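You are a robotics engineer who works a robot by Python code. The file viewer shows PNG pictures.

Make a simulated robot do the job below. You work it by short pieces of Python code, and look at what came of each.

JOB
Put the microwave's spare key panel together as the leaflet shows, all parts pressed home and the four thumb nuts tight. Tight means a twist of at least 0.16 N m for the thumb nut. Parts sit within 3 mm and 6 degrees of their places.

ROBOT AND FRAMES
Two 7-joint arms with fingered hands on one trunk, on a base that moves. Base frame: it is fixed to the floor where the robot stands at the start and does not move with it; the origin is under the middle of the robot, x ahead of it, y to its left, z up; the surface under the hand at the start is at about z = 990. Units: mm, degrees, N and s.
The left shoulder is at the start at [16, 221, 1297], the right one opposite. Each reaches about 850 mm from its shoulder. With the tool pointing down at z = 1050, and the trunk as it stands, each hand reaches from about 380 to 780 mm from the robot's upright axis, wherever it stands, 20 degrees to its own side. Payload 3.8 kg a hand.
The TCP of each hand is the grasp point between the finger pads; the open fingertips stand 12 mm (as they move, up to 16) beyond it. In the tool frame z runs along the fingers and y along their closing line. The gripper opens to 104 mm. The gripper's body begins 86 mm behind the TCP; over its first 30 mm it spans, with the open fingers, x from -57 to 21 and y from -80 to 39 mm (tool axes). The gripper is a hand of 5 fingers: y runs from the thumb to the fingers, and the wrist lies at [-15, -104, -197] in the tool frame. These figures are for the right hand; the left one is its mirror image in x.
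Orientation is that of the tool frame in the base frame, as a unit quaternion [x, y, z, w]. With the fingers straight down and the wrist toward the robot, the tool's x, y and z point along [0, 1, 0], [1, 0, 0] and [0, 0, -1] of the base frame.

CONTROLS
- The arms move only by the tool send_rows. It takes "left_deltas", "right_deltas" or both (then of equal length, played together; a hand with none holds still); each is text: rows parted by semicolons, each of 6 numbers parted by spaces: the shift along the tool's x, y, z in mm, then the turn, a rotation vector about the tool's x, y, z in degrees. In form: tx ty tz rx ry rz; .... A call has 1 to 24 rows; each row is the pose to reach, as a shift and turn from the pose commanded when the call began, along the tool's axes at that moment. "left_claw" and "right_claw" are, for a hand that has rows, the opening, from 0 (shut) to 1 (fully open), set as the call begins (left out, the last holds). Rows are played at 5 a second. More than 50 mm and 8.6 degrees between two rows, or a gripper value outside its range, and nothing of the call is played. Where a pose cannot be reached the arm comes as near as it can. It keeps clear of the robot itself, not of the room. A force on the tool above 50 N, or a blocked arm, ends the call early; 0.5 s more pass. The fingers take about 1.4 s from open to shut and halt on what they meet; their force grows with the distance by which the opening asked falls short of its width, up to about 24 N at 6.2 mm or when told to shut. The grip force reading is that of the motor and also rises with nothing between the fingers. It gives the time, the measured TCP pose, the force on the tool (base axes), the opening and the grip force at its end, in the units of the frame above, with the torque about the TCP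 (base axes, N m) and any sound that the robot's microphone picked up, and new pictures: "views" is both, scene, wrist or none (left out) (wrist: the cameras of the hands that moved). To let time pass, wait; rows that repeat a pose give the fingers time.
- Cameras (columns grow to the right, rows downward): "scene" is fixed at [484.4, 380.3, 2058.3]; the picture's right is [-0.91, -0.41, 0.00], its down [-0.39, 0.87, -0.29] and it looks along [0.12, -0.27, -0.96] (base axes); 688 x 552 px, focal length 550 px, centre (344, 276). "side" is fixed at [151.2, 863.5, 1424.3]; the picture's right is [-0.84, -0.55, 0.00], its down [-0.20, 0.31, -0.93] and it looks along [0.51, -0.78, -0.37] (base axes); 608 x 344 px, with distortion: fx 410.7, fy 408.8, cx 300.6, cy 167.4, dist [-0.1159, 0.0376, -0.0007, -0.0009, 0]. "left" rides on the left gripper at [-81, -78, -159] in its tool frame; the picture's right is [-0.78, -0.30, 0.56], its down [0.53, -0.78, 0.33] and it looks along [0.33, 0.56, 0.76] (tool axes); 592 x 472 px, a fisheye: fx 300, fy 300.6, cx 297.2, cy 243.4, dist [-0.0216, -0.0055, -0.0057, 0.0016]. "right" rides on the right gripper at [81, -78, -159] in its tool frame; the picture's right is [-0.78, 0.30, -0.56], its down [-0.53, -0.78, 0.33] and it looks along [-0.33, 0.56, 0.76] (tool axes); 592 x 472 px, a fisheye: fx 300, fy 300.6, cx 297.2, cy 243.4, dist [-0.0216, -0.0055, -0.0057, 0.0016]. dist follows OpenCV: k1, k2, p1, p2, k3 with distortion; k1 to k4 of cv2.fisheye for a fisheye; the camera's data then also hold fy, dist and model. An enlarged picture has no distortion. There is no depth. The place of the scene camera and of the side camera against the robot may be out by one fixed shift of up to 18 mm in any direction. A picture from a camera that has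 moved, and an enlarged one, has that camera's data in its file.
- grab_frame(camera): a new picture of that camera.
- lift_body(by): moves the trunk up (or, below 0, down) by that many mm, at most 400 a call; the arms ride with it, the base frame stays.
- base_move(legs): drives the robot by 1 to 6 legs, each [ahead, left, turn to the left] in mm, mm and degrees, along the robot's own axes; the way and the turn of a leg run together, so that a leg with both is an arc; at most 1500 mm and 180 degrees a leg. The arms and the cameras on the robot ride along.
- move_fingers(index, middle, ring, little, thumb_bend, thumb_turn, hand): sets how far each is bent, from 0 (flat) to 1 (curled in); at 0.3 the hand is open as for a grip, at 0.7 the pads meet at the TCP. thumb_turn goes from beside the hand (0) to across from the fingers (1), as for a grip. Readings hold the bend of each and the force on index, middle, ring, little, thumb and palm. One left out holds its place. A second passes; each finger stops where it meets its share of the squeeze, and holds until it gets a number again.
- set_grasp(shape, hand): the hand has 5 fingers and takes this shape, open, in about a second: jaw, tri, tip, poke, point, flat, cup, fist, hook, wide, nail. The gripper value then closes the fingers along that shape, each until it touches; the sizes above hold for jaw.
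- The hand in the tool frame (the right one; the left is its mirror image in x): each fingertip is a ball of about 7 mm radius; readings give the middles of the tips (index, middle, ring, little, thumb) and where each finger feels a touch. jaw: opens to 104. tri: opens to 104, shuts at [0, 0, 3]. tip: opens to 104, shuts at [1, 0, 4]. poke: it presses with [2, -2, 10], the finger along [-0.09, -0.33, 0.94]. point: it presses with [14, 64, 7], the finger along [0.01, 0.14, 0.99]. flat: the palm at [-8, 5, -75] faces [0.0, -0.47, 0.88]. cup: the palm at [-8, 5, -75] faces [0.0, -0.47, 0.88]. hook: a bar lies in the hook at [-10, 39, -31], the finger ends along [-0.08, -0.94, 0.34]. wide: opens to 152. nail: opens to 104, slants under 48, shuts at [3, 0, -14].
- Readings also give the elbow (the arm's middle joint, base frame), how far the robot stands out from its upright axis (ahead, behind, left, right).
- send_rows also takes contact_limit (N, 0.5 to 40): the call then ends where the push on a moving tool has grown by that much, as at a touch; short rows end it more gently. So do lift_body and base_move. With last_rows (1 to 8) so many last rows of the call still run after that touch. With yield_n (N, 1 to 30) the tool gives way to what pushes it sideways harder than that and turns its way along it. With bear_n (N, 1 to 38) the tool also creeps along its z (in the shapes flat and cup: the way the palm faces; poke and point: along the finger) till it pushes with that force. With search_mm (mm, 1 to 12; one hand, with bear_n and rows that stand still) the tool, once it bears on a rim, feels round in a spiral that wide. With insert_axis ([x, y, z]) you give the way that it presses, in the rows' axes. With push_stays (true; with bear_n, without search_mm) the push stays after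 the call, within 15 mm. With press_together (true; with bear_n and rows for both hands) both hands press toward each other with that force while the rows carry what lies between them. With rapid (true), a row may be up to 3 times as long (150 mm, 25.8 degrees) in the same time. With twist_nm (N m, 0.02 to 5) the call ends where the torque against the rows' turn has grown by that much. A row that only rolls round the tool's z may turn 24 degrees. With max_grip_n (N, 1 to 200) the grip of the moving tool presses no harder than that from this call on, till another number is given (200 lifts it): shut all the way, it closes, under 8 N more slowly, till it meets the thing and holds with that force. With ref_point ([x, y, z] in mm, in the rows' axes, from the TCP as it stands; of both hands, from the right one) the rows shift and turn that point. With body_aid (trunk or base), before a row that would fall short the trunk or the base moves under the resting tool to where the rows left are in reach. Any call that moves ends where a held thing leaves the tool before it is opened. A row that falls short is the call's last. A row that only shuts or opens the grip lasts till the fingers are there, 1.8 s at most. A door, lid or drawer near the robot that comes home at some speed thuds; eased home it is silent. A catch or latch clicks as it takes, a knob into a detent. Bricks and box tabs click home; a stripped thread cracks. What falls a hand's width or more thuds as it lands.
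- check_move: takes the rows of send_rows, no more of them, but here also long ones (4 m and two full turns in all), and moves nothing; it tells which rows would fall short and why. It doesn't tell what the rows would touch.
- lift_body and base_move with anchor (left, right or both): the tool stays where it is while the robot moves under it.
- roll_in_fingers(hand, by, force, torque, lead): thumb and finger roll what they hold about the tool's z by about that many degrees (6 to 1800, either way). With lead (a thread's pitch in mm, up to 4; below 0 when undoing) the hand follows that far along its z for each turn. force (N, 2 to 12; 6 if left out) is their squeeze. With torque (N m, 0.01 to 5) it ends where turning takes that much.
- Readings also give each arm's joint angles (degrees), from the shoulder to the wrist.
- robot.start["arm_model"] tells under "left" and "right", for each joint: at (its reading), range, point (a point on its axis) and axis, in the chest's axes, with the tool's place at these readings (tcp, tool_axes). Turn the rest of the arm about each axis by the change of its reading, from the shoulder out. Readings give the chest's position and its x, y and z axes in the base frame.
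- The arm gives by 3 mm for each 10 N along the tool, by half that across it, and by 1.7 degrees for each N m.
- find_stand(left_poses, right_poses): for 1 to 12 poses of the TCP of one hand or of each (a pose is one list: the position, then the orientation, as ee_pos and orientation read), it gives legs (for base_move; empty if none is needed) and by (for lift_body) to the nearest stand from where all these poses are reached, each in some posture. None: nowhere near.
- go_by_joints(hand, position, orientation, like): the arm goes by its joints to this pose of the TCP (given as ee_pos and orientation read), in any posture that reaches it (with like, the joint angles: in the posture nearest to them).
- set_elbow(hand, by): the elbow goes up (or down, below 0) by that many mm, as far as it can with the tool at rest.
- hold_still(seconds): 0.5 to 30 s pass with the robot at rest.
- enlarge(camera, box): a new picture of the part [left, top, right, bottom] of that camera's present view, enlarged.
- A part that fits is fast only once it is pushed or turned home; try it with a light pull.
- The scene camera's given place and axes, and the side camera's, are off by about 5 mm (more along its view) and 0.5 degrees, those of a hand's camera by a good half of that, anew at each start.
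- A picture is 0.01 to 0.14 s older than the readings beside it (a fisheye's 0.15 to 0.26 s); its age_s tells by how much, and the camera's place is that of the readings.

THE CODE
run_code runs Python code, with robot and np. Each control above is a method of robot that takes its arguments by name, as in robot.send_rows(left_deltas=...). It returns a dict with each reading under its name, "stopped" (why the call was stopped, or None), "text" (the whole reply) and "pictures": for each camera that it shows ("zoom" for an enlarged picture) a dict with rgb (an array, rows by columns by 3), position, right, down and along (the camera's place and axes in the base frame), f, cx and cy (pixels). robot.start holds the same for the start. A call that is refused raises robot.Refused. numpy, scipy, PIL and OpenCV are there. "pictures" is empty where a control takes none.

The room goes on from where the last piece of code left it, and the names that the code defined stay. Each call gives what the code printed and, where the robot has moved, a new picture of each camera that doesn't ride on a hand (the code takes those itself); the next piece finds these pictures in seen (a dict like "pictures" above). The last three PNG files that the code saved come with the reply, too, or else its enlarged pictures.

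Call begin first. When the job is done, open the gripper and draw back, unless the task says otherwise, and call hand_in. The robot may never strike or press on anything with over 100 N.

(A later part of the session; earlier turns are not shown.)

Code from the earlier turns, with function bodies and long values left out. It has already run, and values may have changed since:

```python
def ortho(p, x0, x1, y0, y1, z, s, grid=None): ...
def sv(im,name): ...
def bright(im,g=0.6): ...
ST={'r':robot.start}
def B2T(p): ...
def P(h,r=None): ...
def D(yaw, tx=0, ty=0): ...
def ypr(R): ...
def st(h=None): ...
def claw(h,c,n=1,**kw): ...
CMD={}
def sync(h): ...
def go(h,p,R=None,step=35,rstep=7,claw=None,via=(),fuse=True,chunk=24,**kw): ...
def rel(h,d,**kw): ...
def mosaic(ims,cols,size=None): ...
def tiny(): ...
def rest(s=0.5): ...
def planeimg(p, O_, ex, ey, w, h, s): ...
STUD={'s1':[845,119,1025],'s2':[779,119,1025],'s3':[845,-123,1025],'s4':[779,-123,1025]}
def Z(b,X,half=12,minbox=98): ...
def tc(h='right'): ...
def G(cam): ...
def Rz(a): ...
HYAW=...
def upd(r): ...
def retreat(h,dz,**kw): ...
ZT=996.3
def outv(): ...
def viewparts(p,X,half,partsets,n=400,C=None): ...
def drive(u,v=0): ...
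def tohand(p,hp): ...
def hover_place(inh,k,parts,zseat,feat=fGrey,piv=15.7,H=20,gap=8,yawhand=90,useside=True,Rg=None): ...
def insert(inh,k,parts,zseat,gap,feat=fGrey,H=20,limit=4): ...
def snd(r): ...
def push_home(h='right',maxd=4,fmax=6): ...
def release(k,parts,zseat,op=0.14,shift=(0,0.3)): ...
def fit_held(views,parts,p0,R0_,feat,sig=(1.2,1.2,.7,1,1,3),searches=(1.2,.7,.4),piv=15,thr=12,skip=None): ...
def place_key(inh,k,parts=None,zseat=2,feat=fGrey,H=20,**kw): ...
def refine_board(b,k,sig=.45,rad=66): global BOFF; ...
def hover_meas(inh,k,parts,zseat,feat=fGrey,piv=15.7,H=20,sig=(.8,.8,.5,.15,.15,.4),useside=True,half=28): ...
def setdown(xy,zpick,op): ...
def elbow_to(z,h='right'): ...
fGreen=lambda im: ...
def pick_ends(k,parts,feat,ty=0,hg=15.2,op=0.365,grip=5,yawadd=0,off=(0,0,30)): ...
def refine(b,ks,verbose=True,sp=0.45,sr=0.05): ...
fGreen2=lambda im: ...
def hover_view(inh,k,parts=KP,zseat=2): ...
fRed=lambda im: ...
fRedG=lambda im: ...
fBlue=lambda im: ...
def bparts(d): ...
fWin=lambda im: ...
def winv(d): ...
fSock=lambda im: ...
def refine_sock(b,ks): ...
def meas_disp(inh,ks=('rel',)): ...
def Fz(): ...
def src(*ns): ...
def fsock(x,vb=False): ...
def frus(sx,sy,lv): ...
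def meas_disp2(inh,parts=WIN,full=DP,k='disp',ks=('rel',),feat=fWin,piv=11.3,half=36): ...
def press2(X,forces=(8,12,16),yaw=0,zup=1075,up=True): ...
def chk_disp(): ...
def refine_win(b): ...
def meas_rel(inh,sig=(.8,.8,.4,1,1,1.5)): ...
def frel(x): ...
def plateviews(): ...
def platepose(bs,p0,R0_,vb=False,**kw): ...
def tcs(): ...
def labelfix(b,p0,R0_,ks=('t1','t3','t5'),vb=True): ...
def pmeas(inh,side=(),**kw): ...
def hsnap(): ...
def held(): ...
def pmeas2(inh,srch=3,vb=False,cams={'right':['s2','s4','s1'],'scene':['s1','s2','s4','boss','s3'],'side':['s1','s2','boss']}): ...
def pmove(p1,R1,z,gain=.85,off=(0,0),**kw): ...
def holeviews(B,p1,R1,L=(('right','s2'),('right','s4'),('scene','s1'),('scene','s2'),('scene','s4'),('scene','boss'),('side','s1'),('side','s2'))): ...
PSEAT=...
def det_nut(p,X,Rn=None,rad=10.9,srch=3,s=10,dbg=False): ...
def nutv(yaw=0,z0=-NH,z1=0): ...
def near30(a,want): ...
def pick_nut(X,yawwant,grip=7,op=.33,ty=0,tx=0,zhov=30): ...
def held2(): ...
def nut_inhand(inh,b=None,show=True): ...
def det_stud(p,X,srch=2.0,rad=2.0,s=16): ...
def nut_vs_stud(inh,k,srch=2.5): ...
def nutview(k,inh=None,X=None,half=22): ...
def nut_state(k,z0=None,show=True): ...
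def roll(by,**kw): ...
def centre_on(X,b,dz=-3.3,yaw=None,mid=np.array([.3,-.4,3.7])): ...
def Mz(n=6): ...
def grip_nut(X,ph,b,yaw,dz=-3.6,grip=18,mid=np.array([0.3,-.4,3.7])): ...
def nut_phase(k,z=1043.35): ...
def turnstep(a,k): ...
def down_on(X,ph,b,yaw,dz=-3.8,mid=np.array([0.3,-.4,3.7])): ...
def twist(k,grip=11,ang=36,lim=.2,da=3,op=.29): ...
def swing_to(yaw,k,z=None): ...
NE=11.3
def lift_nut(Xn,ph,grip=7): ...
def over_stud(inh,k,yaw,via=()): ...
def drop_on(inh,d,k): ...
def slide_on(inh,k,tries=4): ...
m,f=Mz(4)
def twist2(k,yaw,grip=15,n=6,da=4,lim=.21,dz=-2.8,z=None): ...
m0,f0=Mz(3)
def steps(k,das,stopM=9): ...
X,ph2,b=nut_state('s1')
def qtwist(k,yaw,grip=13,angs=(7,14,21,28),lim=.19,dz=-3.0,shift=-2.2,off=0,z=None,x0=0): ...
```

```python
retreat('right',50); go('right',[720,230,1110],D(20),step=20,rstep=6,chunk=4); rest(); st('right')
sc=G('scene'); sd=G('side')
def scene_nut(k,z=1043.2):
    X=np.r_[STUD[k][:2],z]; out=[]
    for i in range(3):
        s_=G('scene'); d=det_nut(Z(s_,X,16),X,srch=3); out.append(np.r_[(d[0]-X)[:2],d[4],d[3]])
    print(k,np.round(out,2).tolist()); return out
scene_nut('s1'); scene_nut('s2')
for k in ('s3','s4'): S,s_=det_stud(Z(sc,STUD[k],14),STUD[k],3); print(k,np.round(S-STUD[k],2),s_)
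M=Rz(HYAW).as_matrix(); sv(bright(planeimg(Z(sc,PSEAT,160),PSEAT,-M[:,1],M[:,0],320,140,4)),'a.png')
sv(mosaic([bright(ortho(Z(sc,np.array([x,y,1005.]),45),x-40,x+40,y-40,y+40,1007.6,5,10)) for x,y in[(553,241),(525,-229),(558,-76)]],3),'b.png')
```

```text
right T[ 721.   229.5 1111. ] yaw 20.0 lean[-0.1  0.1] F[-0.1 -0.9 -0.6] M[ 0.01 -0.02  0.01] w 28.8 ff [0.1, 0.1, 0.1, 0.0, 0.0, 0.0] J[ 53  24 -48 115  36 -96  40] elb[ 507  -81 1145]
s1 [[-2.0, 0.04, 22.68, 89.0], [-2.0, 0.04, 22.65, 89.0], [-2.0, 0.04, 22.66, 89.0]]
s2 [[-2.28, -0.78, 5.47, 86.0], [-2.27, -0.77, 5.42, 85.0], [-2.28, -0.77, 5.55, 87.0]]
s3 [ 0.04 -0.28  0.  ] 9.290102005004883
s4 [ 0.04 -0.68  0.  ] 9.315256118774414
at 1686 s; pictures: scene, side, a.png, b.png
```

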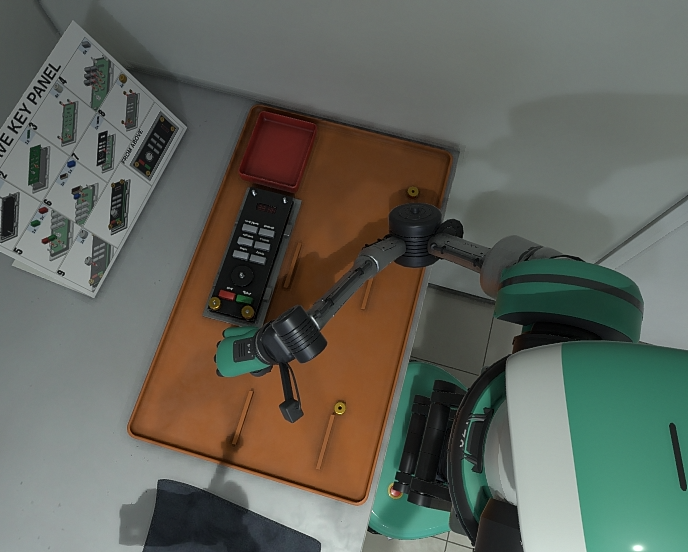

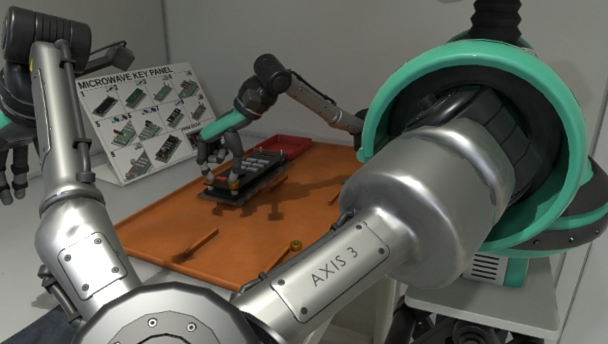

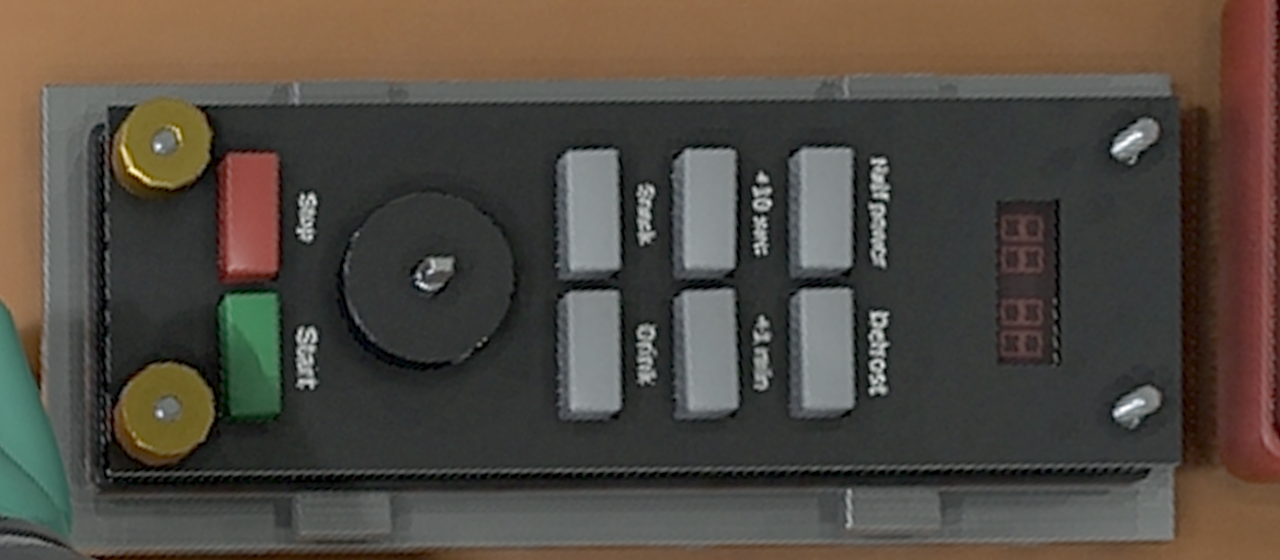

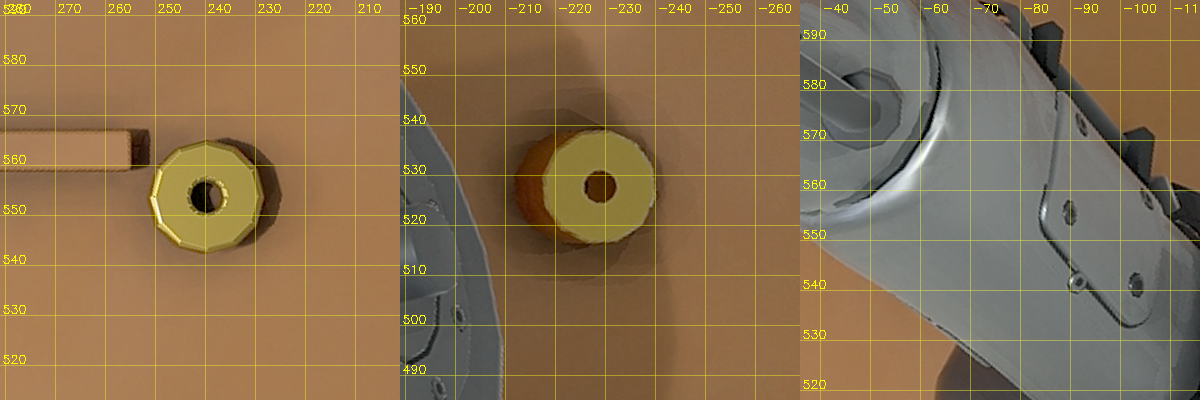

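```python
STUD0={k:v.copy() for k,v in STUD.items()}
STUD['s1']=STUD0['s1']+[-2,0,0]; STUD['s2']=STUD0['s2']+[-2.3,-.7,0]; STUD['s3']=STUD0['s3']+[0,-.2,0]; STUD['s4']=STUD0['s4']+[0,-.7,0]
drive(-110); st('right'); elbow_to(1170)
go('right',[556,238,1085],D(5),step=15,rstep=6,chunk=3); go('right',[554,240,1038],D(5),step=12,chunk=3,contact_limit=3,claw=.29); rest(); st('right')
def pick_nut2(xy,yaw,grip=7):
    X=np.r_[xy[:2],ZT+NE]; rest(); b=G('right'); d=det_nut(Z(b,X,18),X,srch=4); print(' nut',np.round(d[0],1),np.round(d[1:],2))
    if d[3]<45: raise RuntimeError('check')
    down_on(d[0],d[4],b,yaw,dz=-3.6); rest(); st('right'); b=G('right'); d=det_nut(Z(b,d[0],18),d[0],srch=2.5); print(' nut',np.round(d[0],1),np.round(d[1:],2))
    return lift_nut(d[0],d[4],grip)
inh=pick_nut2([553.7,240],5)
```

```text
base [  82.7  243.5 1300.3] [69.1, 256.3, 8.0]
right T[ 566.5  230.5 1111.4] yaw 20.0 lean[-0.1  0.1] F[ 1.3 -1.  -0.7] M[-0.   -0.03 -0.01] w 28.8 ff [0.1, 0.0, 0.0, 0.1, 0.1, 0.0] J[ 53  24 -48 115  36 -96  40] elb[ 350  -74 1147]
right T[ 554.3  237.8 1037.6] yaw 5.1 lean[-0.1  0.1] F[-0.4 -0.5  0.1] M[-0.01  0.    0.01] w 28.8 ff [0.0, 0.1, 0.0, 0.0, 0.1, 0.0] J[ 46  22 -56 114  20 -97  56] elb[ 331  -66 1112]
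 nut [ 553.9  239.4 1007.6] [ 0.41 10.75 77.   18.21]
right T[ 554.3  239.1 1007.9] yaw 18.0 lean[ 0.  -0.3] F[ 0.6  0.  -0.1] M[ 0.04  0.01 -0.05] w 28.8 ff [0.0, 0.1, 0.0, 0.1, 0.0, 0.0] J[ 43  26 -57 113  25 -85  45] elb[ 315  -83 1107]
 nut [ 553.   240.5 1007.6] [ 0.34 10.83 72.   17.13]
 w 18.3 ff [7.1, 0.0, 0.0, 0.1, 7.1, 0.0] touch [[1.1, 11.1, 4.2], None, None, None, [-0.5, -12.2, 2.8]] tips [[0.1, 15.8, 4.4], [-7.0, -4.2, -58.5], [0.6, -16.8, 2.5]] F [-0.13  0.23 -0.04]
 w 18.4 ff [7.0, 0.1, 0.0, 0.0, 7.1, 0.0] touch [[1.3, 11.2, 3.9], None, None, None, [0.4, -12.2, 3.1]] tips [[0.1, 15.8, 4.4], [-8.2, -3.4, -58.3], [1.4, -16.7, 3.9]] F [ 0.32 -0.21 -0.38]
 nut in hand [ 0.45 -0.25  0.54] [ 0.39 10.87 72.   29.46]
at 1701 s; pictures: scene, side, a.png
```

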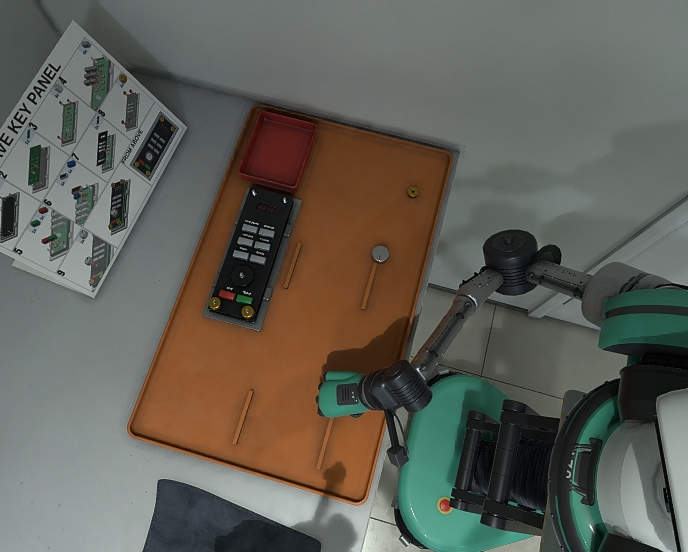

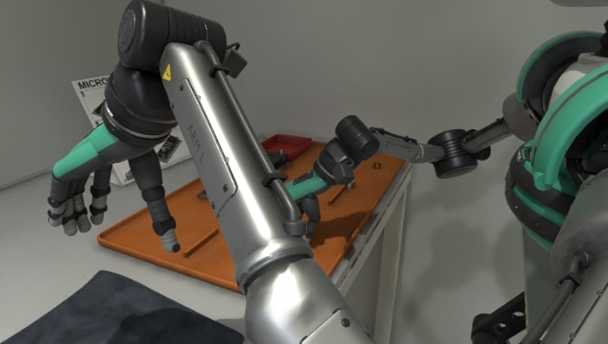

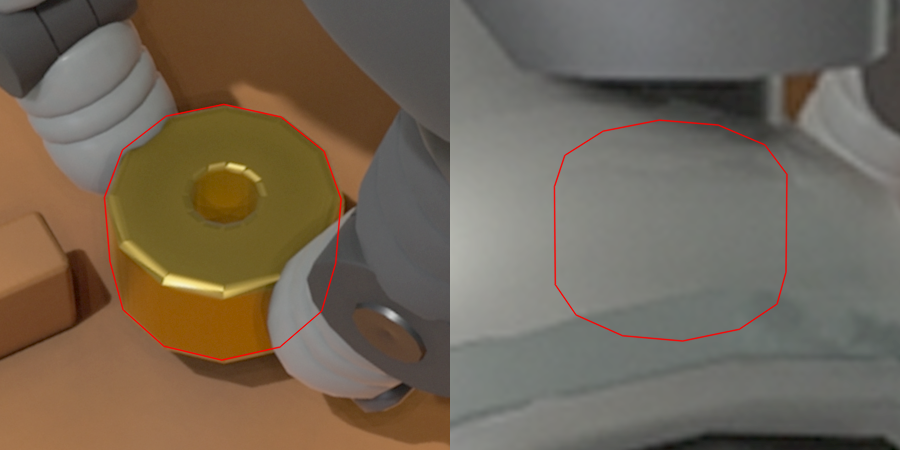

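```python
rel('right',[0,0,70],step=12); elbow_to(1175); st('right'); drive(45); held2(); st('right')
inh,d=over_stud(inh,'s3',20,via=[([780,60,1095],D(20)),([820,-70,1095],D(20))])
```

```text
right T[ 553.2  240.3 1086. ] yaw 18.4 lean[ 0.  -0.3] F[-0.3 -0.2 -0.8] M[-0.04 -0.02  0.01] w 18.4 ff [7.1, 0.1, 0.0, 0.0, 7.2, 0.0] J[ 61  30 -62 116  40 -89  52] elb[ 357 -102 1177]
base [ 233.6  242.5 1300.2] [224.9, 275.2, 8.1]
right T[ 707.2  240.1 1086.1] yaw 18.4 lean[ 0.  -0.3] F[-0.2  0.3 -0.5] M[-0.01 -0.01  0.01] w 18.4 ff [7.0, 0.1, 0.0, 0.1, 7.1, 0.0] J[ 61  30 -62 116  40 -89  52] elb[ 509 -102 1179]
right T[ 840.5 -121.  1082.7] yaw 20.2 lean[ 0.3 -0.1] F[ 1.2 -0.2 -0.5] M[-0.01  0.    0.02] w 16.2 ff [7.0, 0.0, 0.0, 0.0, 7.0, 0.0] J[ 56  59 -43  81  74 -65  -8] elb[ 425 -216 1222]
-288
 nut in hand [ 0.63 -0.51  0.54] [ 0.36 11.04 70.   29.83]
 stud seen [-0.26  1.38  0.  ] 9.3 nut-stud [ 0.29  0.62 23.98]
at 1715 s; pictures: scene, side, a.png
```

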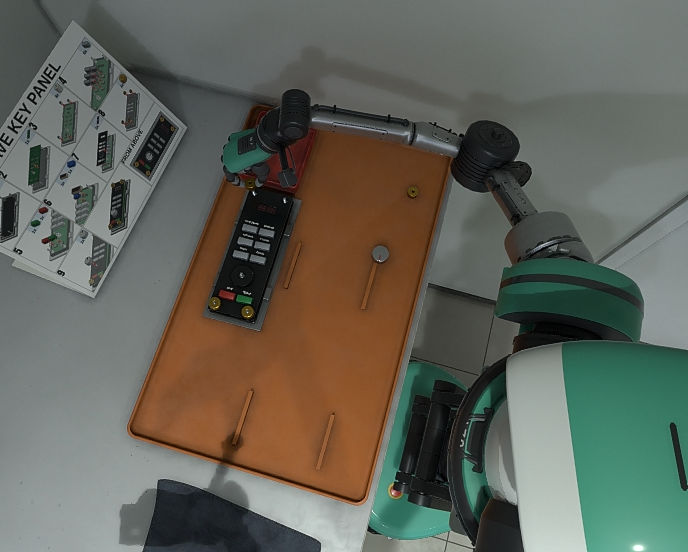

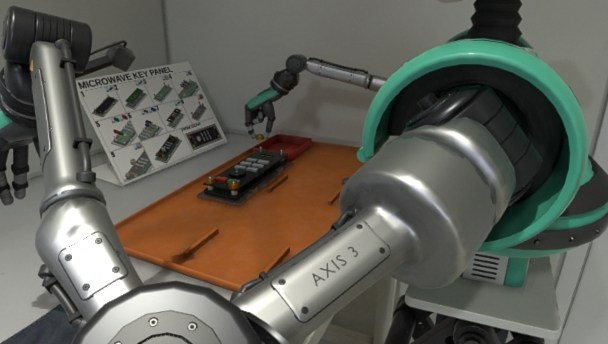

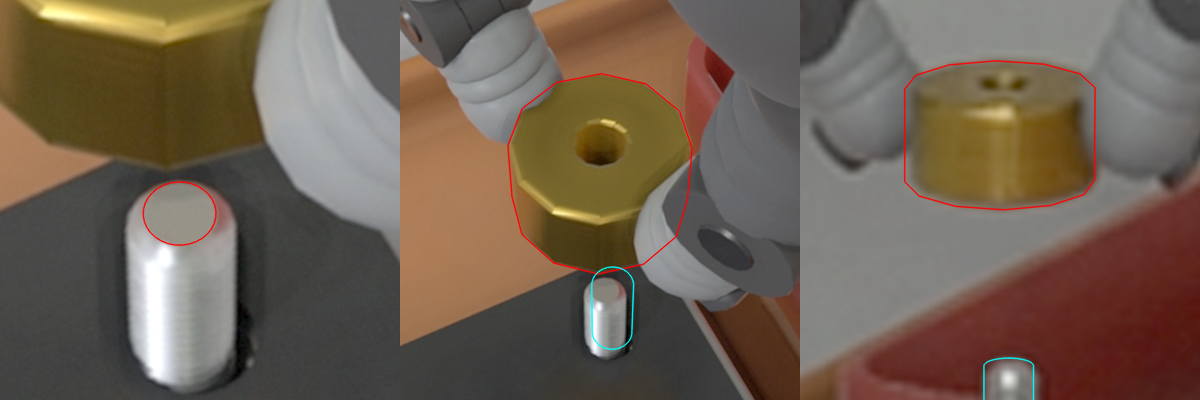

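```python
inh,dep=drop_on(inh,d,'s3')
if dep>-9.3: inh,dep=slide_on(inh,'s3')
if dep<-9:
    r=roll(840,force=6,lead=1.35); st('right'); tc(); X,ph,b=nut_state('s3',1044.0)
```

```text
STOPPED: stopped in row 20 (right hand): the force on the tool changed by as much as was asked; the commanded pose now lies on the row's line, as far along as the tool got
 w 16.9 ff [6.8, 0.1, 0.0, 0.0, 7.1, 0.0] touch [[1.5, 10.7, 3.1], None, None, None, [1.4, -12.0, 3.1]] tips [[0.1, 15.0, 4.2], [-8.2, -3.4, -58.3], [0.5, -18.3, 2.4]] F [-0.77 -0.15  0.64]
 depth -10.3
 nut in hand [ 0.87 -0.87  0.54] [ 0.35 11.11 68.   29.26]
 nut-stud top [ -0.26  -0.6  -10.34]
['time_s: 1761.2', 'fingers rolled: 839.0', 'strokes: 20'] [-0.02  0.02 -0.01]
right T[ 841.1 -122.1 1045.3] yaw 20.2 lean[ 0.3 -0.1] F[ 0.1 -0.4 -0.1] M[ 0.02 -0.02 -0.02] w 25.9 ff [0.0, 0.0, 0.1, 0.0, 0.0, 0.0] J[ 53  59 -46  80  75 -60  -8] elb[ 420 -217 1213]
 w 25.9 ff [0.0, 0.0, 0.1, 0.0, 0.0, 0.0] touch None tips [[0.9, 20.9, 4.2], [-8.9, -4.3, -46.4], [0.5, -22.0, 3.5]] F [-0.16 -0.34  0.27]
 nut s3 outline z 1043.65 lateral [0.07 0.14] phase 20.0 inl 74 stud [0.72 0.  ] 12.2
at 1762 s; pictures: scene, side, a.png
```

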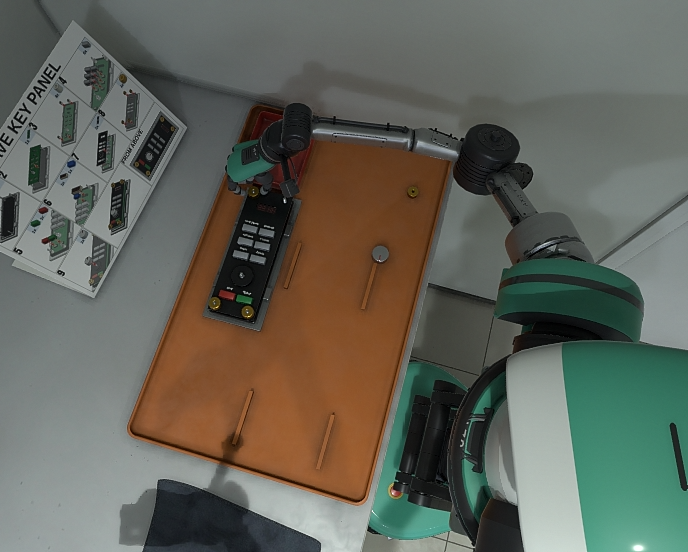

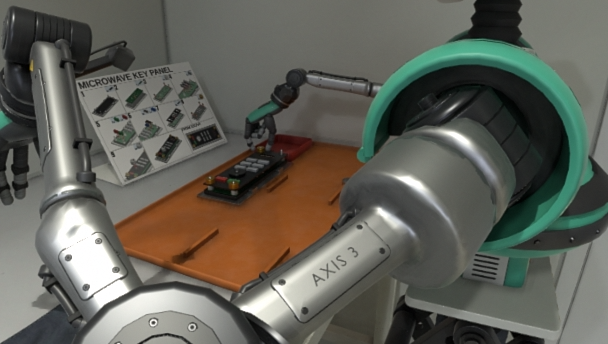

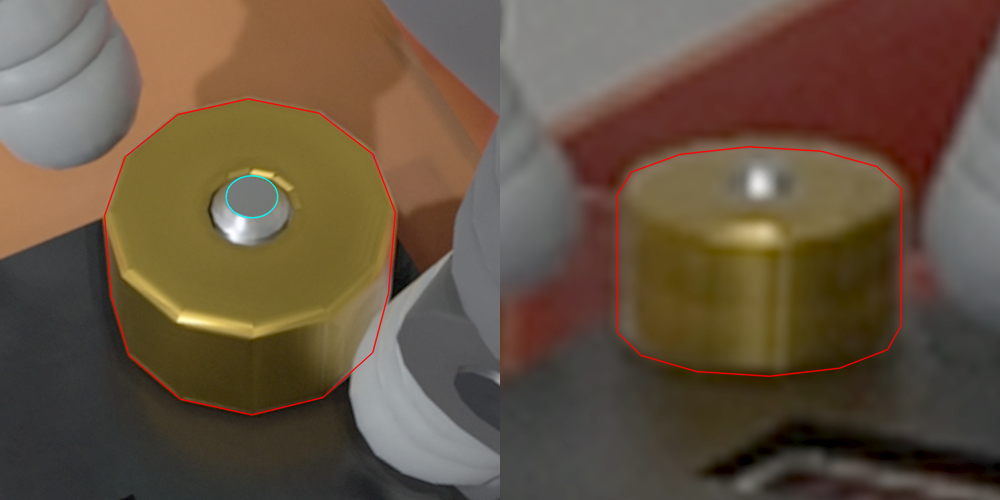

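```python
claw('right',.29,2); swing_to(50,'s3'); X,ph,b=nut_state('s3',show=False); centre_on(X,b,dz=-3.2); m0,f0=Mz(3); print(np.round(m0,2),np.round(f0,1)); print(outv())
claw('right',0,3,max_grip_n=11); tc()
def steps(k,das,stopM=9,mingap=0):
    for da in das:
        r=turnstep(da,k); m=B2T(r['right_moment']); t=np.array(r['right_fingertips'])[[0,4]]; ph_=nut_phase(k)
        print('  ',round(ypr(P('right')[1])[0],1),'Mz',round(m[2],2),'F',np.round(B2T(r['right_contact_force']),1),r['right_finger forces'][0],r['right_finger forces'][4],t.tolist(),'gap',round(t[0,1]-t[1,1],1),ph_)
        if abs(m[2])>stopM or abs(t[1,0])>5 or min(r['right_finger forces'][0],r['right_finger forces'][4])<3 or t[0,1]-t[1,1]<mingap: return True
steps('s3',[6]*14,stopM=.09,mingap=29.5); st('right'); tiny()
```

```text
nut s3 outline z 1043.76 lateral [-0.01  0.17] phase 20.1 inl 77 stud [ 0.79 -0.38] 13.9
[ 0.02  0.01 -0.02] [ 0.1 -0.   0. ]
-267
 w 8.1 ff [0.0, 0.1, 0.0, 0.0, 0.0, 0.0] touch None tips [[1.4, 11.3, 3.9], [-8.8, -3.9, -56.1], [-2.9, -14.3, 2.8]] F [-0.27 -0.45  1.3 ]
SHORT right 4.1 0.3
   43.7 Mz -0.09 F [ 6.1 -5.5  8.4] 0.0 0.1 [[1.4, 11.3, 3.9], [-3.8, -11.0, 1.6]] gap 22.3 (7.6, 54)
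right T[ 844.4 -125.1 1044.5] yaw 43.7 lean[0.4 0.2] F[ 6.1 -5.5  8.4] M[ 0.1  -0.39 -0.09] w 7.6 ff [0.0, 0.1, 0.0, 0.0, 0.1, 0.0] J[ 57  52 -42  66  89 -70 -44] elb[ 446 -197 1205]
at 1770 s; pictures: scene, side, t.png
```

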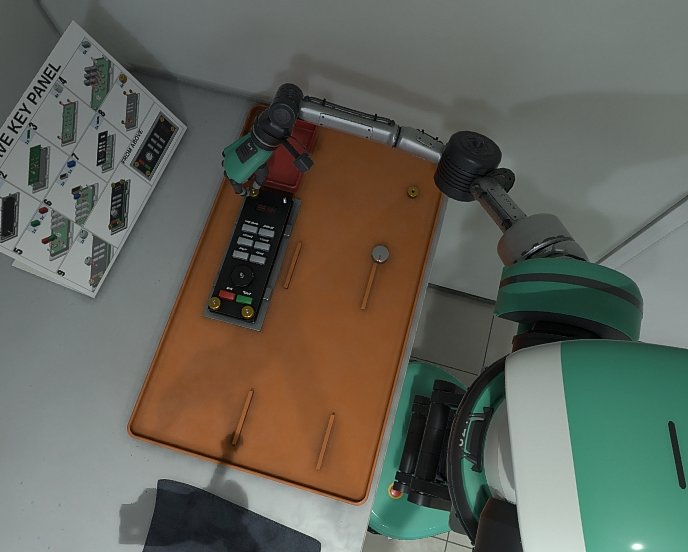

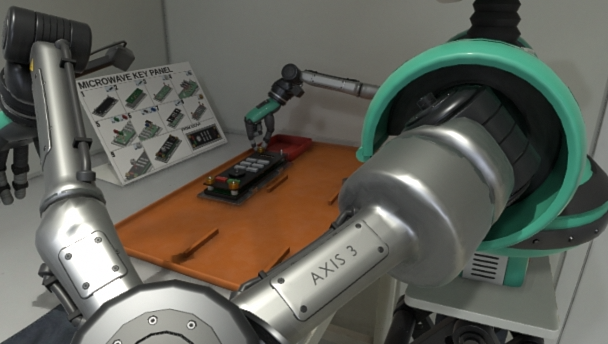

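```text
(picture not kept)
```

```python
b=G('right'); sd=G('side'); C=np.r_[STUD['s3'][:2],1040]
ims=[viewparts(Z(b,C,45),C,40,[],600),viewparts(Z(sd,C,45),C+[0,0,10],45,[],600)]
print(ST['r']['text'])
claw('right',.29,3); rest(); tc(); sync('right'); st('right')
b=G('right'); sd=G('side'); ims+=[viewparts(Z(b,C,45),C,40,[],600),viewparts(Z(sd,C,45),C+[0,0,10],45,[],600)]; sv(mosaic(ims,2),'a.png')
```

```text
time_s: 1770.3
left_ee_pos: [659.6, 669.3, 1199.4]
left_orientation: [0.656, 0.755, 0.0, 0.0]
left_contact_force: [0.0, 0.3, 0.8]
left_moment: [-0.01, 0.02, 0.0]
left_gripper_width: 103.7
left_gripper_force: 0.1
left_shape: jaw
left_bend: [0.3, 0.3, 0.3, 0.3, 0.3, 0.97]
left_finger forces: [0.0, 0.0, 0.0, 0.0, 0.0, 0.1]
left_fingertips: [[-5.4, 57.7, 3.0], [11.3, 59.2, 4.1], [27.8, 60.6, 0.4], [42.7, 56.8, -18.9], [-0.1, -58.6, 1.6]]
left_joint angles: [49.4, 65.6, -23.6, 111.9, 63.8, -89.1, 29.6]
left_elbow: [287.7, 771.3, 1233.4]
right_ee_pos: [853.6, -6.4, 1044.5]
right_orientation: [0.328, 0.945, 0.003, 0.002]
right_contact_force: [6.8, -4.6, 8.4]
right_moment: [0.15, -0.37, -0.09]
right_gripper_width: 7.6
right_gripper_force: 10.9
right_shape: tip
right_bend: [0.66, 1.0, 1.0, 1.0, 0.67, 1.0]
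right_finger forces: [0.0, 0.1, 0.0, 0.0, 0.1, 0.0]
right_fingertips: [[1.4, 11.3, 3.9], [-9.1, -1.9, -59.5], [-24.9, -5.0, -64.8], [-37.2, -5.6, -70.2], [-3.8, -11.0, 1.6]]
right_joint angles: [57.0, 52.4, -42.4, 65.6, 88.6, -69.9, -43.7]
right_elbow: [469.6, -133.3, 1204.7]
right joints allow a turn about the tool's z of: [170.0, -30.0]
trunk travel left (down, up): [-371.0, 86.0]
robot x, y, heading: [224.8, 275.2, 8.1]
stands out: [643.0, 376.0, 559.0, 505.0]
chest position: [201.6, 272.0, 1301.1]
chest axes: [[0.99, 0.1397, -0.0219], [-0.1397, 0.9902, 0.0007], [0.0217, 0.0024, 0.9998]]
 w 30.3 ff [0.0, 0.0, 0.1, 0.0, 0.0, 0.0] touch None tips [[0.4, 22.6, 3.8], [-8.4, -4.1, -47.1], [-0.4, -23.1, 3.2]] F [-0.16 -0.1   0.32]
right T[ 841.9 -124.7 1045.5] yaw 43.7 lean[0.4 0.2] F[-1.1 -0.1 -0.4] M[ 0.04  0.   -0.01] w 30.3 ff [0.0, 0.0, 0.1, 0.0, 0.0, 0.0] J[ 57  52 -42  66  89 -70 -44] elb[ 446 -197 1205]
at 1773 s; pictures: scene, side, a.png
```

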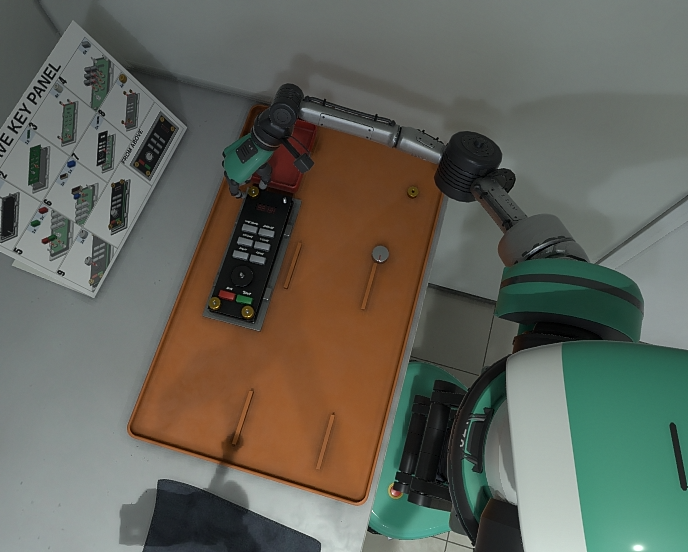

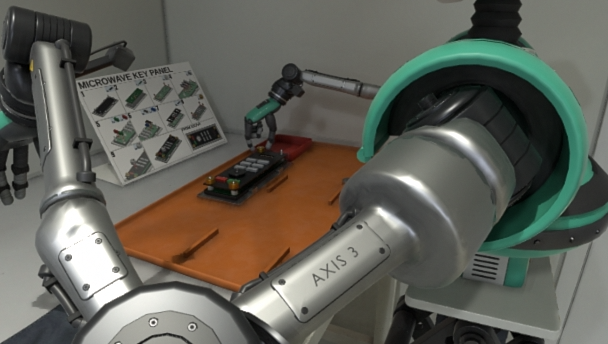

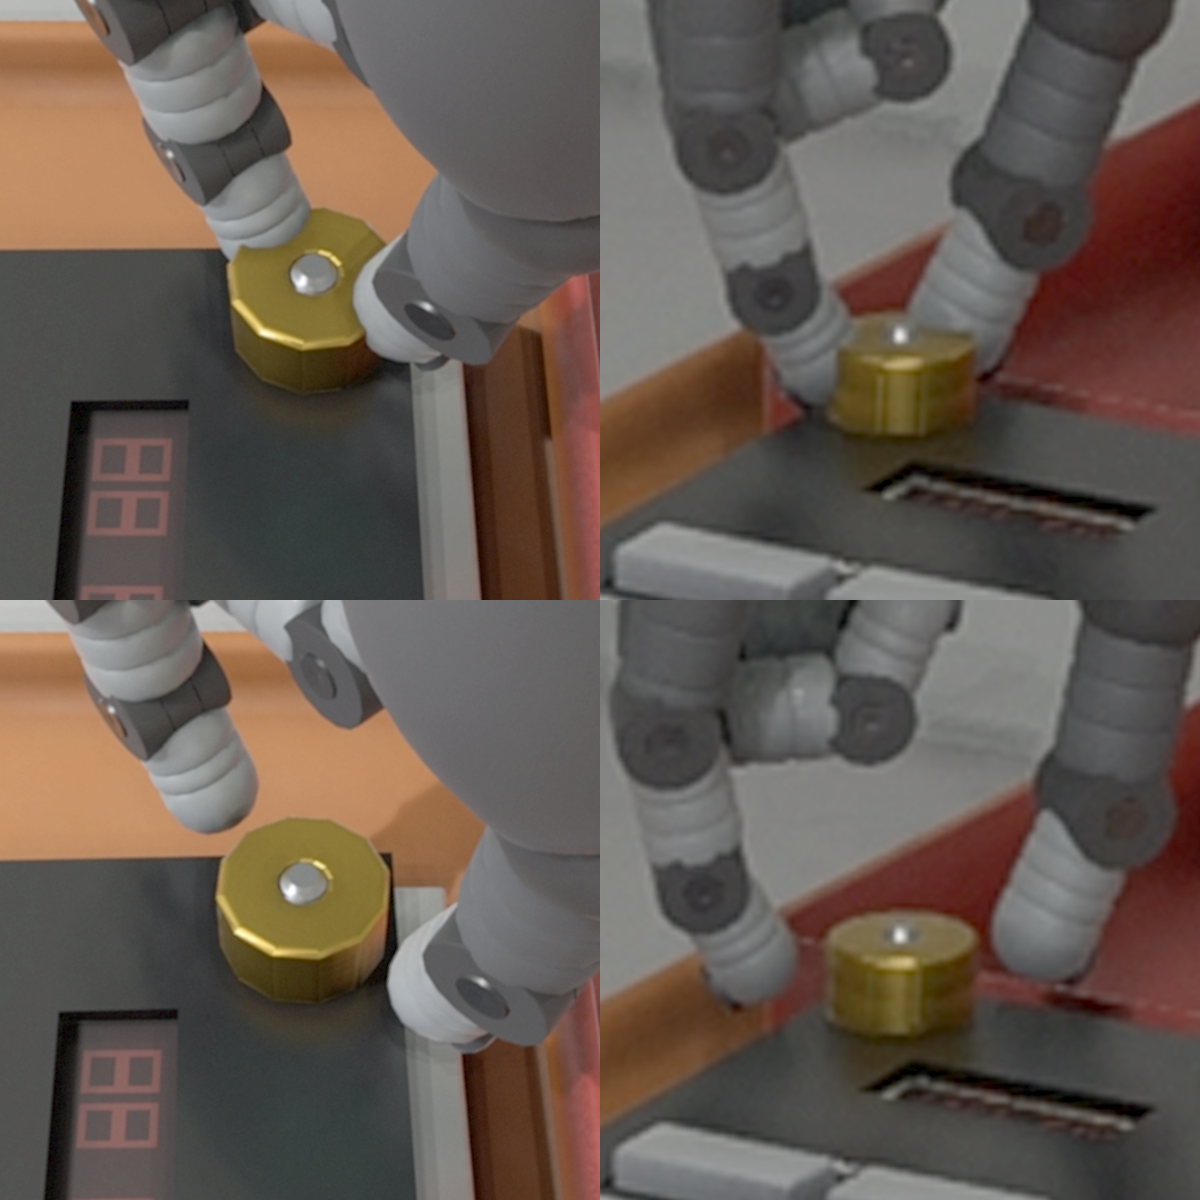

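```python
swing_to(20,'s3',z=1046.5); X,ph,b=nut_state('s3',show=False)
def probe(k,dz,g=4):
    X,ph,b=nut_state(k,show=False); centre_on(X,b,dz=dz); rest(); r=claw('right',0,3,max_grip_n=g); r=rest(); t=np.array(r['right_fingertips'])[[0,4]]
    print(' dz',dz,'TCPz',round(P('right')[0][2],1),'gap',round(t[0,1]-t[1,1],1),'gf',r['right_gripper_force'],'M',np.round(B2T(r['right_moment']),2),end=''); tc(); claw('right',.29,2)
for dz in (-1.2,-2.2,-3.2): probe('s3',dz)
tiny()
```

```text
nut s3 outline z 1043.69 lateral [0.09 0.18] phase 24.5 inl 71 stud [ 0.76 -1.  ] 13.0
 nut s3 outline z 1043.66 lateral [0.02 0.04] phase 24.3 inl 71 stud [ 0.88 -0.83] 13.2
 dz -1.2 TCPz 1044.1 gap 32.9 gf 3.8 M [ 0.    0.01 -0.01] w 16.0 ff [4.8, 0.1, 0.0, 0.1, 4.6, 0.0] touch [[0.7, 10.9, 4.0], None, None, None, [0.3, -11.7, 3.1]] tips [[0.0, 15.1, 4.0], [-7.7, -3.7, -54.3], [-0.3, -17.8, 2.3]] F [0.47 0.2  0.31]
 nut s3 outline z 1043.74 lateral [0.07 0.16] phase 24.3 inl 73 stud [ 0.52 -0.43] 13.1
SHORT right 5.3 0.5
 dz -2.2 TCPz 1044.5 gap 34.6 gf 3.7 M [ 0.01 -0.02  0.02] w 16.6 ff [3.7, 0.0, 0.1, 0.0, 4.6, 0.0] touch [[0.7, 11.6, 4.2], None, None, None, [0.1, -10.9, 3.2]] tips [[-0.2, 16.8, 3.3], [-9.4, -3.3, -55.1], [-0.1, -17.8, 3.7]] F [-0.86  0.07 -0.1 ]
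 nut s3 outline z 1043.64 lateral [0.04 0.08] phase 24.5 inl 72 stud [0.22 0.51] 13.1
 dz -3.2 TCPz 1044.2 gap 29.5 gf 3.4 M [ 0.02 -0.05  0.  ] w 16.2 ff [3.5, 0.0, 0.0, 0.0, 3.2, 0.0] touch [[0.4, 11.1, 4.3], None, None, None, [-0.4, -10.9, 3.0]] tips [[0.1, 14.4, 3.9], [-9.9, -4.5, -54.7], [-0.1, -15.1, 3.3]] F [ 0.7  -0.43 -0.02]
at 1790 s; pictures: scene, side, t.png
```

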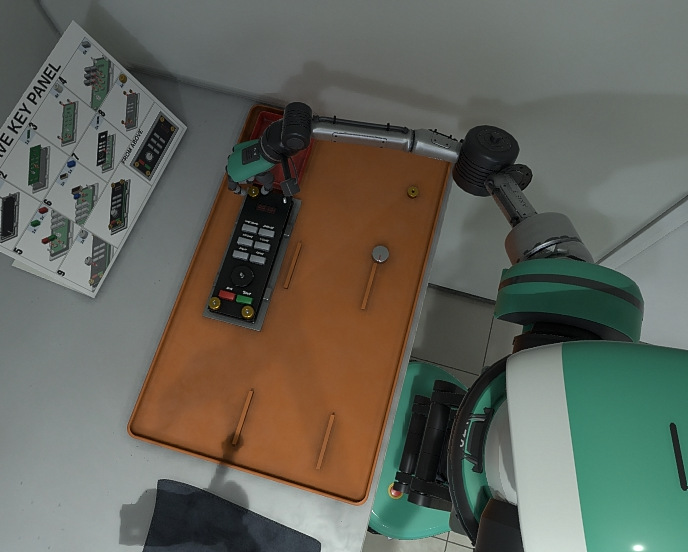

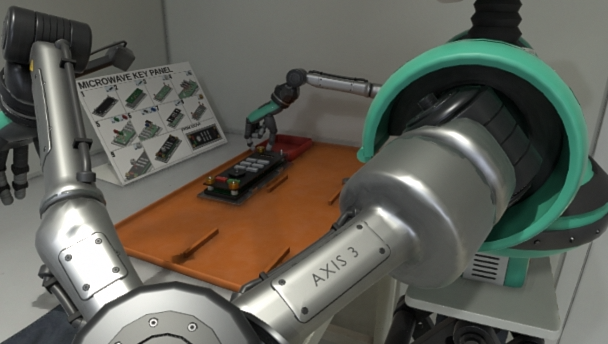

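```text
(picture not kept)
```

```python
def pl(tag):
    r=ST['r']; t=np.array(r['right_fingertips'])[[0,4]]; print(tag,np.round(P('right')[0],1),'cmd',np.round(CMD['right'][0],1),'gap',round(t[0,1]-t[1,1],1),t.tolist(),'w',r['right_gripper_width'],'gf',r['right_gripper_force'],r['right_finger forces'][0],r['right_finger forces'][4],'F',np.round(B2T(r.get('right_mean force',r['right_contact_force'])),1),'M',np.round(B2T(r['right_moment']),2))
rest(); sync('right'); pl('open'); X,ph,b=nut_state('s3',show=False); print(X,b['hp'][0])
go('right',np.r_[CMD['right'][0][:2]+(X-b['hp'][0])[:2]+CMD['right'][1].apply([-.3,.6,0])[:2],1046.0],fuse=False); rest(); pl('set'); X,ph,b=nut_state('s3',show=False); print(X,b['hp'][0])
for g in (4,6,8,10):
    claw('right',0,3,max_grip_n=g); rest(); pl(g)
b=G('right'); print(b['hp'][0]); sd=G('side'); C=np.r_[STUD['s3'][:2],1040]
ims=[viewparts(Z(b,C,35),C,30,[],500),viewparts(Z(sd,C,35),C+[0,0,5],30,[],500)]; sv(mosaic(ims,2),'a.png')
claw('right',.29,2); rest(); pl('open')
```

```text
open [ 839.5 -122.6 1044.4] cmd [ 839.5 -122.6 1044.4] gap 45.3 [[-0.3, 21.6, 3.6], [-1.1, -23.7, 2.8]] w 30.4 gf 0.1 0.0 0.1 F [0.1 0.2 0. ] M [-0.   -0.02  0.02]
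 nut s3 outline z 1043.7 lateral [0.04 0.09] phase 24.6 inl 75 stud [-0.16  0.15] 12.6
[ 839.549 -122.197 1043.703] [ 839.85  -122.626 1044.133]
set [ 840.9 -122.2 1045.9] cmd [ 839.9 -122.3 1046. ] gap 45.3 [[-0.3, 21.6, 3.6], [-1.1, -23.7, 2.8]] w 30.4 gf 0.2 0.1 0.0 F [-0.1  0.2 -0.5] M [0.03 0.02 0.  ]
 nut s3 outline z 1043.7 lateral [0.05 0.11] phase 24.5 inl 73 stud [ 0.45 -0.13] 12.8
[ 840.163 -122.462 1043.698] [ 840.656 -122.869 1045.85 ]
4 [ 841.  -122.2 1045.7] cmd [ 839.9 -122.3 1046. ] gap 32.5 [[-0.1, 15.2, 3.9], [-0.4, -17.3, 3.2]] w 19.5 gf 3.6 3.6 3.1 F [ 0.3 -0.2 -0.1] M [0.01 0.01 0.  ]
6 [ 841.1 -122.1 1045.7] cmd [ 839.9 -122.3 1046. ] gap 31.8 [[-0.1, 15.2, 3.9], [0.4, -16.6, 3.9]] w 17.9 gf 6.1 5.7 4.9 F [0.5 0.1 0.1] M [ 0.01 -0.03  0.04]
8 [ 841.  -122.3 1045.5] cmd [ 839.9 -122.3 1046. ] gap 32.7 [[1.2, 16.1, 4.0], [0.4, -16.6, 3.9]] w 19.7 gf 7.2 7.4 7.3 F [ 0.4  0.1 -0.1] M [-0.02 -0.02 -0.02]
10 [ 841.  -122.3 1045.6] cmd [ 839.9 -122.3 1046. ] gap 32.7 [[1.2, 16.1, 4.0], [0.4, -16.6, 3.9]] w 18.0 gf 10.0 8.8 8.7 F [-0.1 -0.3 -0.2] M [ 0.02 -0.03  0.02]
[ 840.75  -122.979 1045.655]
open [ 840.9 -122.2 1045.8] cmd [ 839.9 -122.3 1046. ] gap 45.7 [[1.2, 22.4, 4.0], [-0.4, -23.3, 2.7]] w 28.3 gf 0.0 0.0 0.0 F [ 0.1 -0.  -0. ] M [ 0.02 -0.01  0.03]
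at 1800 s; pictures: scene, side, a.png
```

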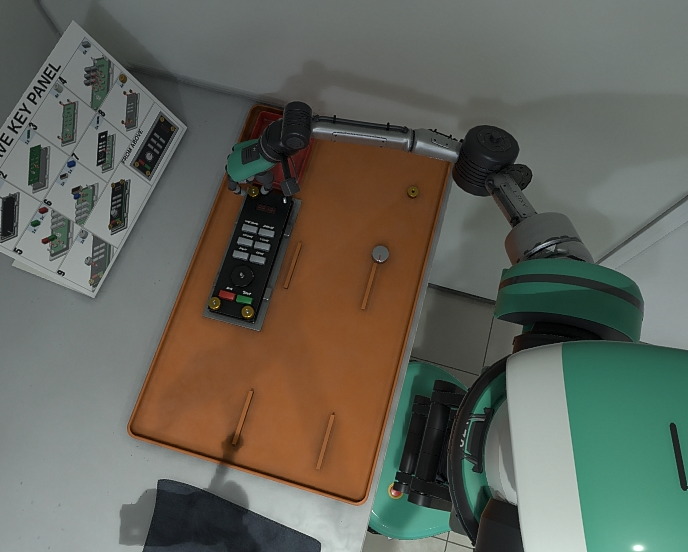

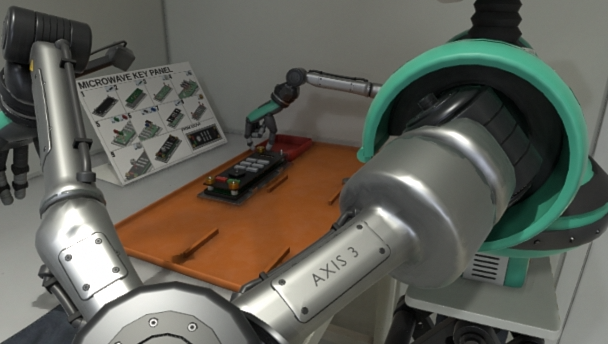

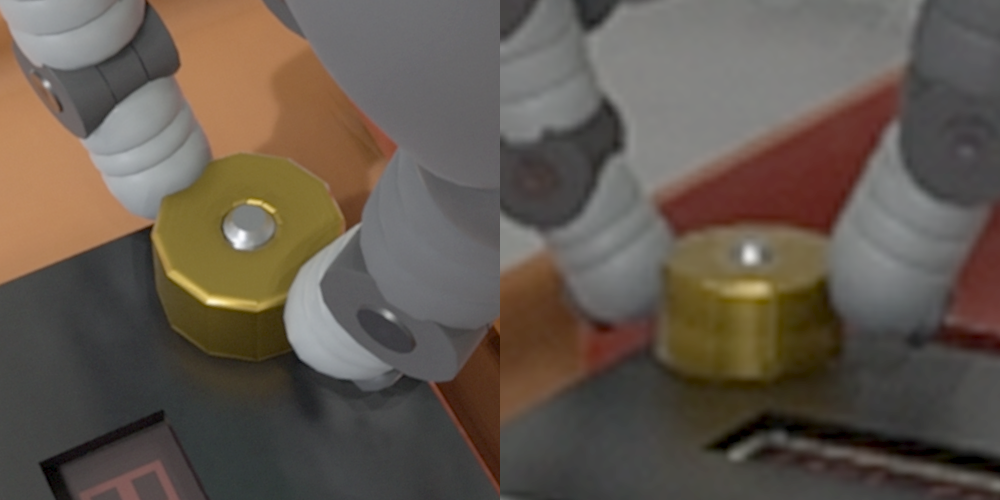

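```python
def centre_at(k,z=1045.4,yaw=None,x0=0,tol=.45):
    rest(); sync('right')
    if yaw is not None: swing_to(yaw,k,z=max(z,CMD['right'][0][2])); rest()
    for i in range(3):
        X,ph,b=nut_state(k,show=False); R=CMD['right'][1]; d=np.r_[(X-b['hp'][0]-R.apply([.2+x0,-.7,0]))[:2],z-(b['hp'][0][2]+P('right')[0][2])/2]
        if np.abs(d).max()<tol: break
        rel('right',d*(1 if i==0 else .7),fuse=False,step=2); rest()
    return X,ph
def steps(k,das,stopM=9,mingap=0,ph=True):
    for da in das:
        r=turnstep(da,k); m=B2T(r['right_moment']); t=np.array(r['right_fingertips'])[[0,4]]; ph_=nut_phase(k) if ph else ''
        print('  ',round(ypr(P('right')[1])[0],1),'z',round(P('right')[0][2],1),'Mz',round(m[2],2),'F',np.round(B2T(r['right_contact_force']),1),r['right_finger forces'][0],r['right_finger forces'][4],t.tolist(),'gap',round(t[0,1]-t[1,1],1),ph_)
        if abs(m[2])>stopM or abs(t[1,0])>5 or min(r['right_finger forces'][0],r['right_finger forces'][4])<3 or t[0,1]-t[1,1]<mingap: return True
X,ph=centre_at('s3',1045.5,yaw=24.5); claw('right',0,3,max_grip_n=12); rest(); pl('grip')
steps('s3',[7]*9,stopM=.1,mingap=29.5); st('right'); tiny()
```

```text
nut s3 outline z 1043.7 lateral [0.03 0.07] phase 24.4 inl 73 stud [0.91 0.63] 13.5
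 nut s3 outline z 1043.7 lateral [0.03 0.08] phase 24.4 inl 75 stud [-0.05  0.32] 12.8
grip [ 840.8 -121.6 1044.9] cmd [ 841.  -121.5 1045.3] gap 32.7 [[-0.4, 15.4, 3.6], [0.7, -17.3, 3.2]] w 18.7 gf 11.9 10.5 10.5 F [-0.1  0.1 -0.2] M [ 0.02 -0.01  0.  ]
   17.4 z 1045.0 Mz 0.05 F [-0.7  1.6  0.3] 10.3 11.2 [[-0.4, 15.4, 3.6], [-0.8, -17.0, 2.6]] gap 32.4 (21.8, 58)
   10.4 z 1045.1 Mz 0.01 F [-1.1  0.8  1.3] 10.3 10.9 [[-0.4, 15.4, 3.6], [-0.8, -17.0, 2.6]] gap 32.4 (14.6, 61)
   3.4 z 1044.9 Mz -0.01 F [-1.1 -0.8  0. ] 10.5 11.1 [[-0.4, 15.4, 3.6], [-0.8, -17.0, 2.6]] gap 32.4 (7.7, 64)
   -3.7 z 1044.8 Mz 0.01 F [-0.4 -1.5  0.9] 10.5 11.1 [[-0.4, 15.4, 3.6], [-0.8, -17.0, 2.6]] gap 32.4 (0.9, 65)
   -10.4 z 1044.9 Mz -0.01 F [-0.8 -0.7  0. ] 10.5 10.8 [[-0.4, 15.4, 3.6], [-0.8, -17.0, 2.6]] gap 32.4 (24.0, 62)
   -17.4 z 1044.7 Mz 0.0 F [-1.6 -0.3  0.3] 10.4 11.3 [[-0.4, 15.4, 3.6], [0.1, -16.5, 2.2]] gap 31.9 (16.6, 61)
   -24.7 z 1044.7 Mz -0.01 F [ 0.3 -0.9  0.3] 10.8 10.8 [[-0.4, 15.4, 3.6], [0.1, -16.5, 2.2]] gap 31.9 (9.6, 62)
   -31.7 z 1045.3 Mz -0.01 F [ 0.6 -0.2  0.2] 11.1 10.5 [[-0.4, 15.4, 3.6], [1.5, -17.0, 2.9]] gap 32.4 (0.6, 63)
   -38.5 z 1045.1 Mz 0.03 F [-0.6  0.8  0.5] 10.3 11.2 [[-0.4, 15.4, 3.6], [-0.3, -16.5, 2.6]] gap 31.9 (27.2, 59)
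right T[ 839.9 -122.6 1045.1] yaw -38.5 lean[ 0.3 -0. ] F[-0.6  0.8  0.5] M[-0.03 -0.04  0.03] w 18.2 ff [10.3, 0.0, 0.0, 0.0, 11.2, 0.1] J[ 55  52 -49  89  34 -84  65] elb[ 447 -193 1194]
at 1816 s; pictures: scene, side, t.png
```

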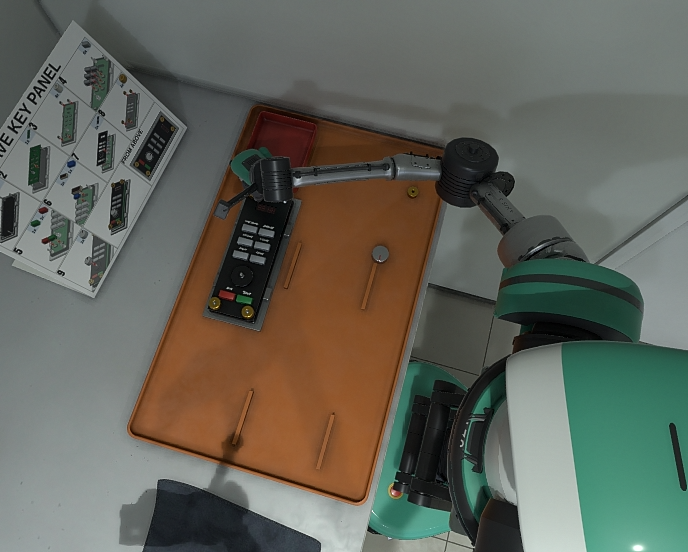

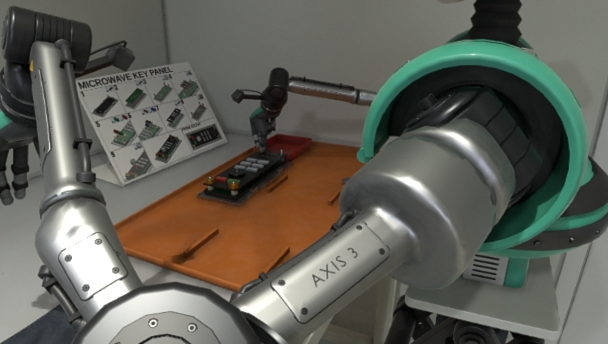

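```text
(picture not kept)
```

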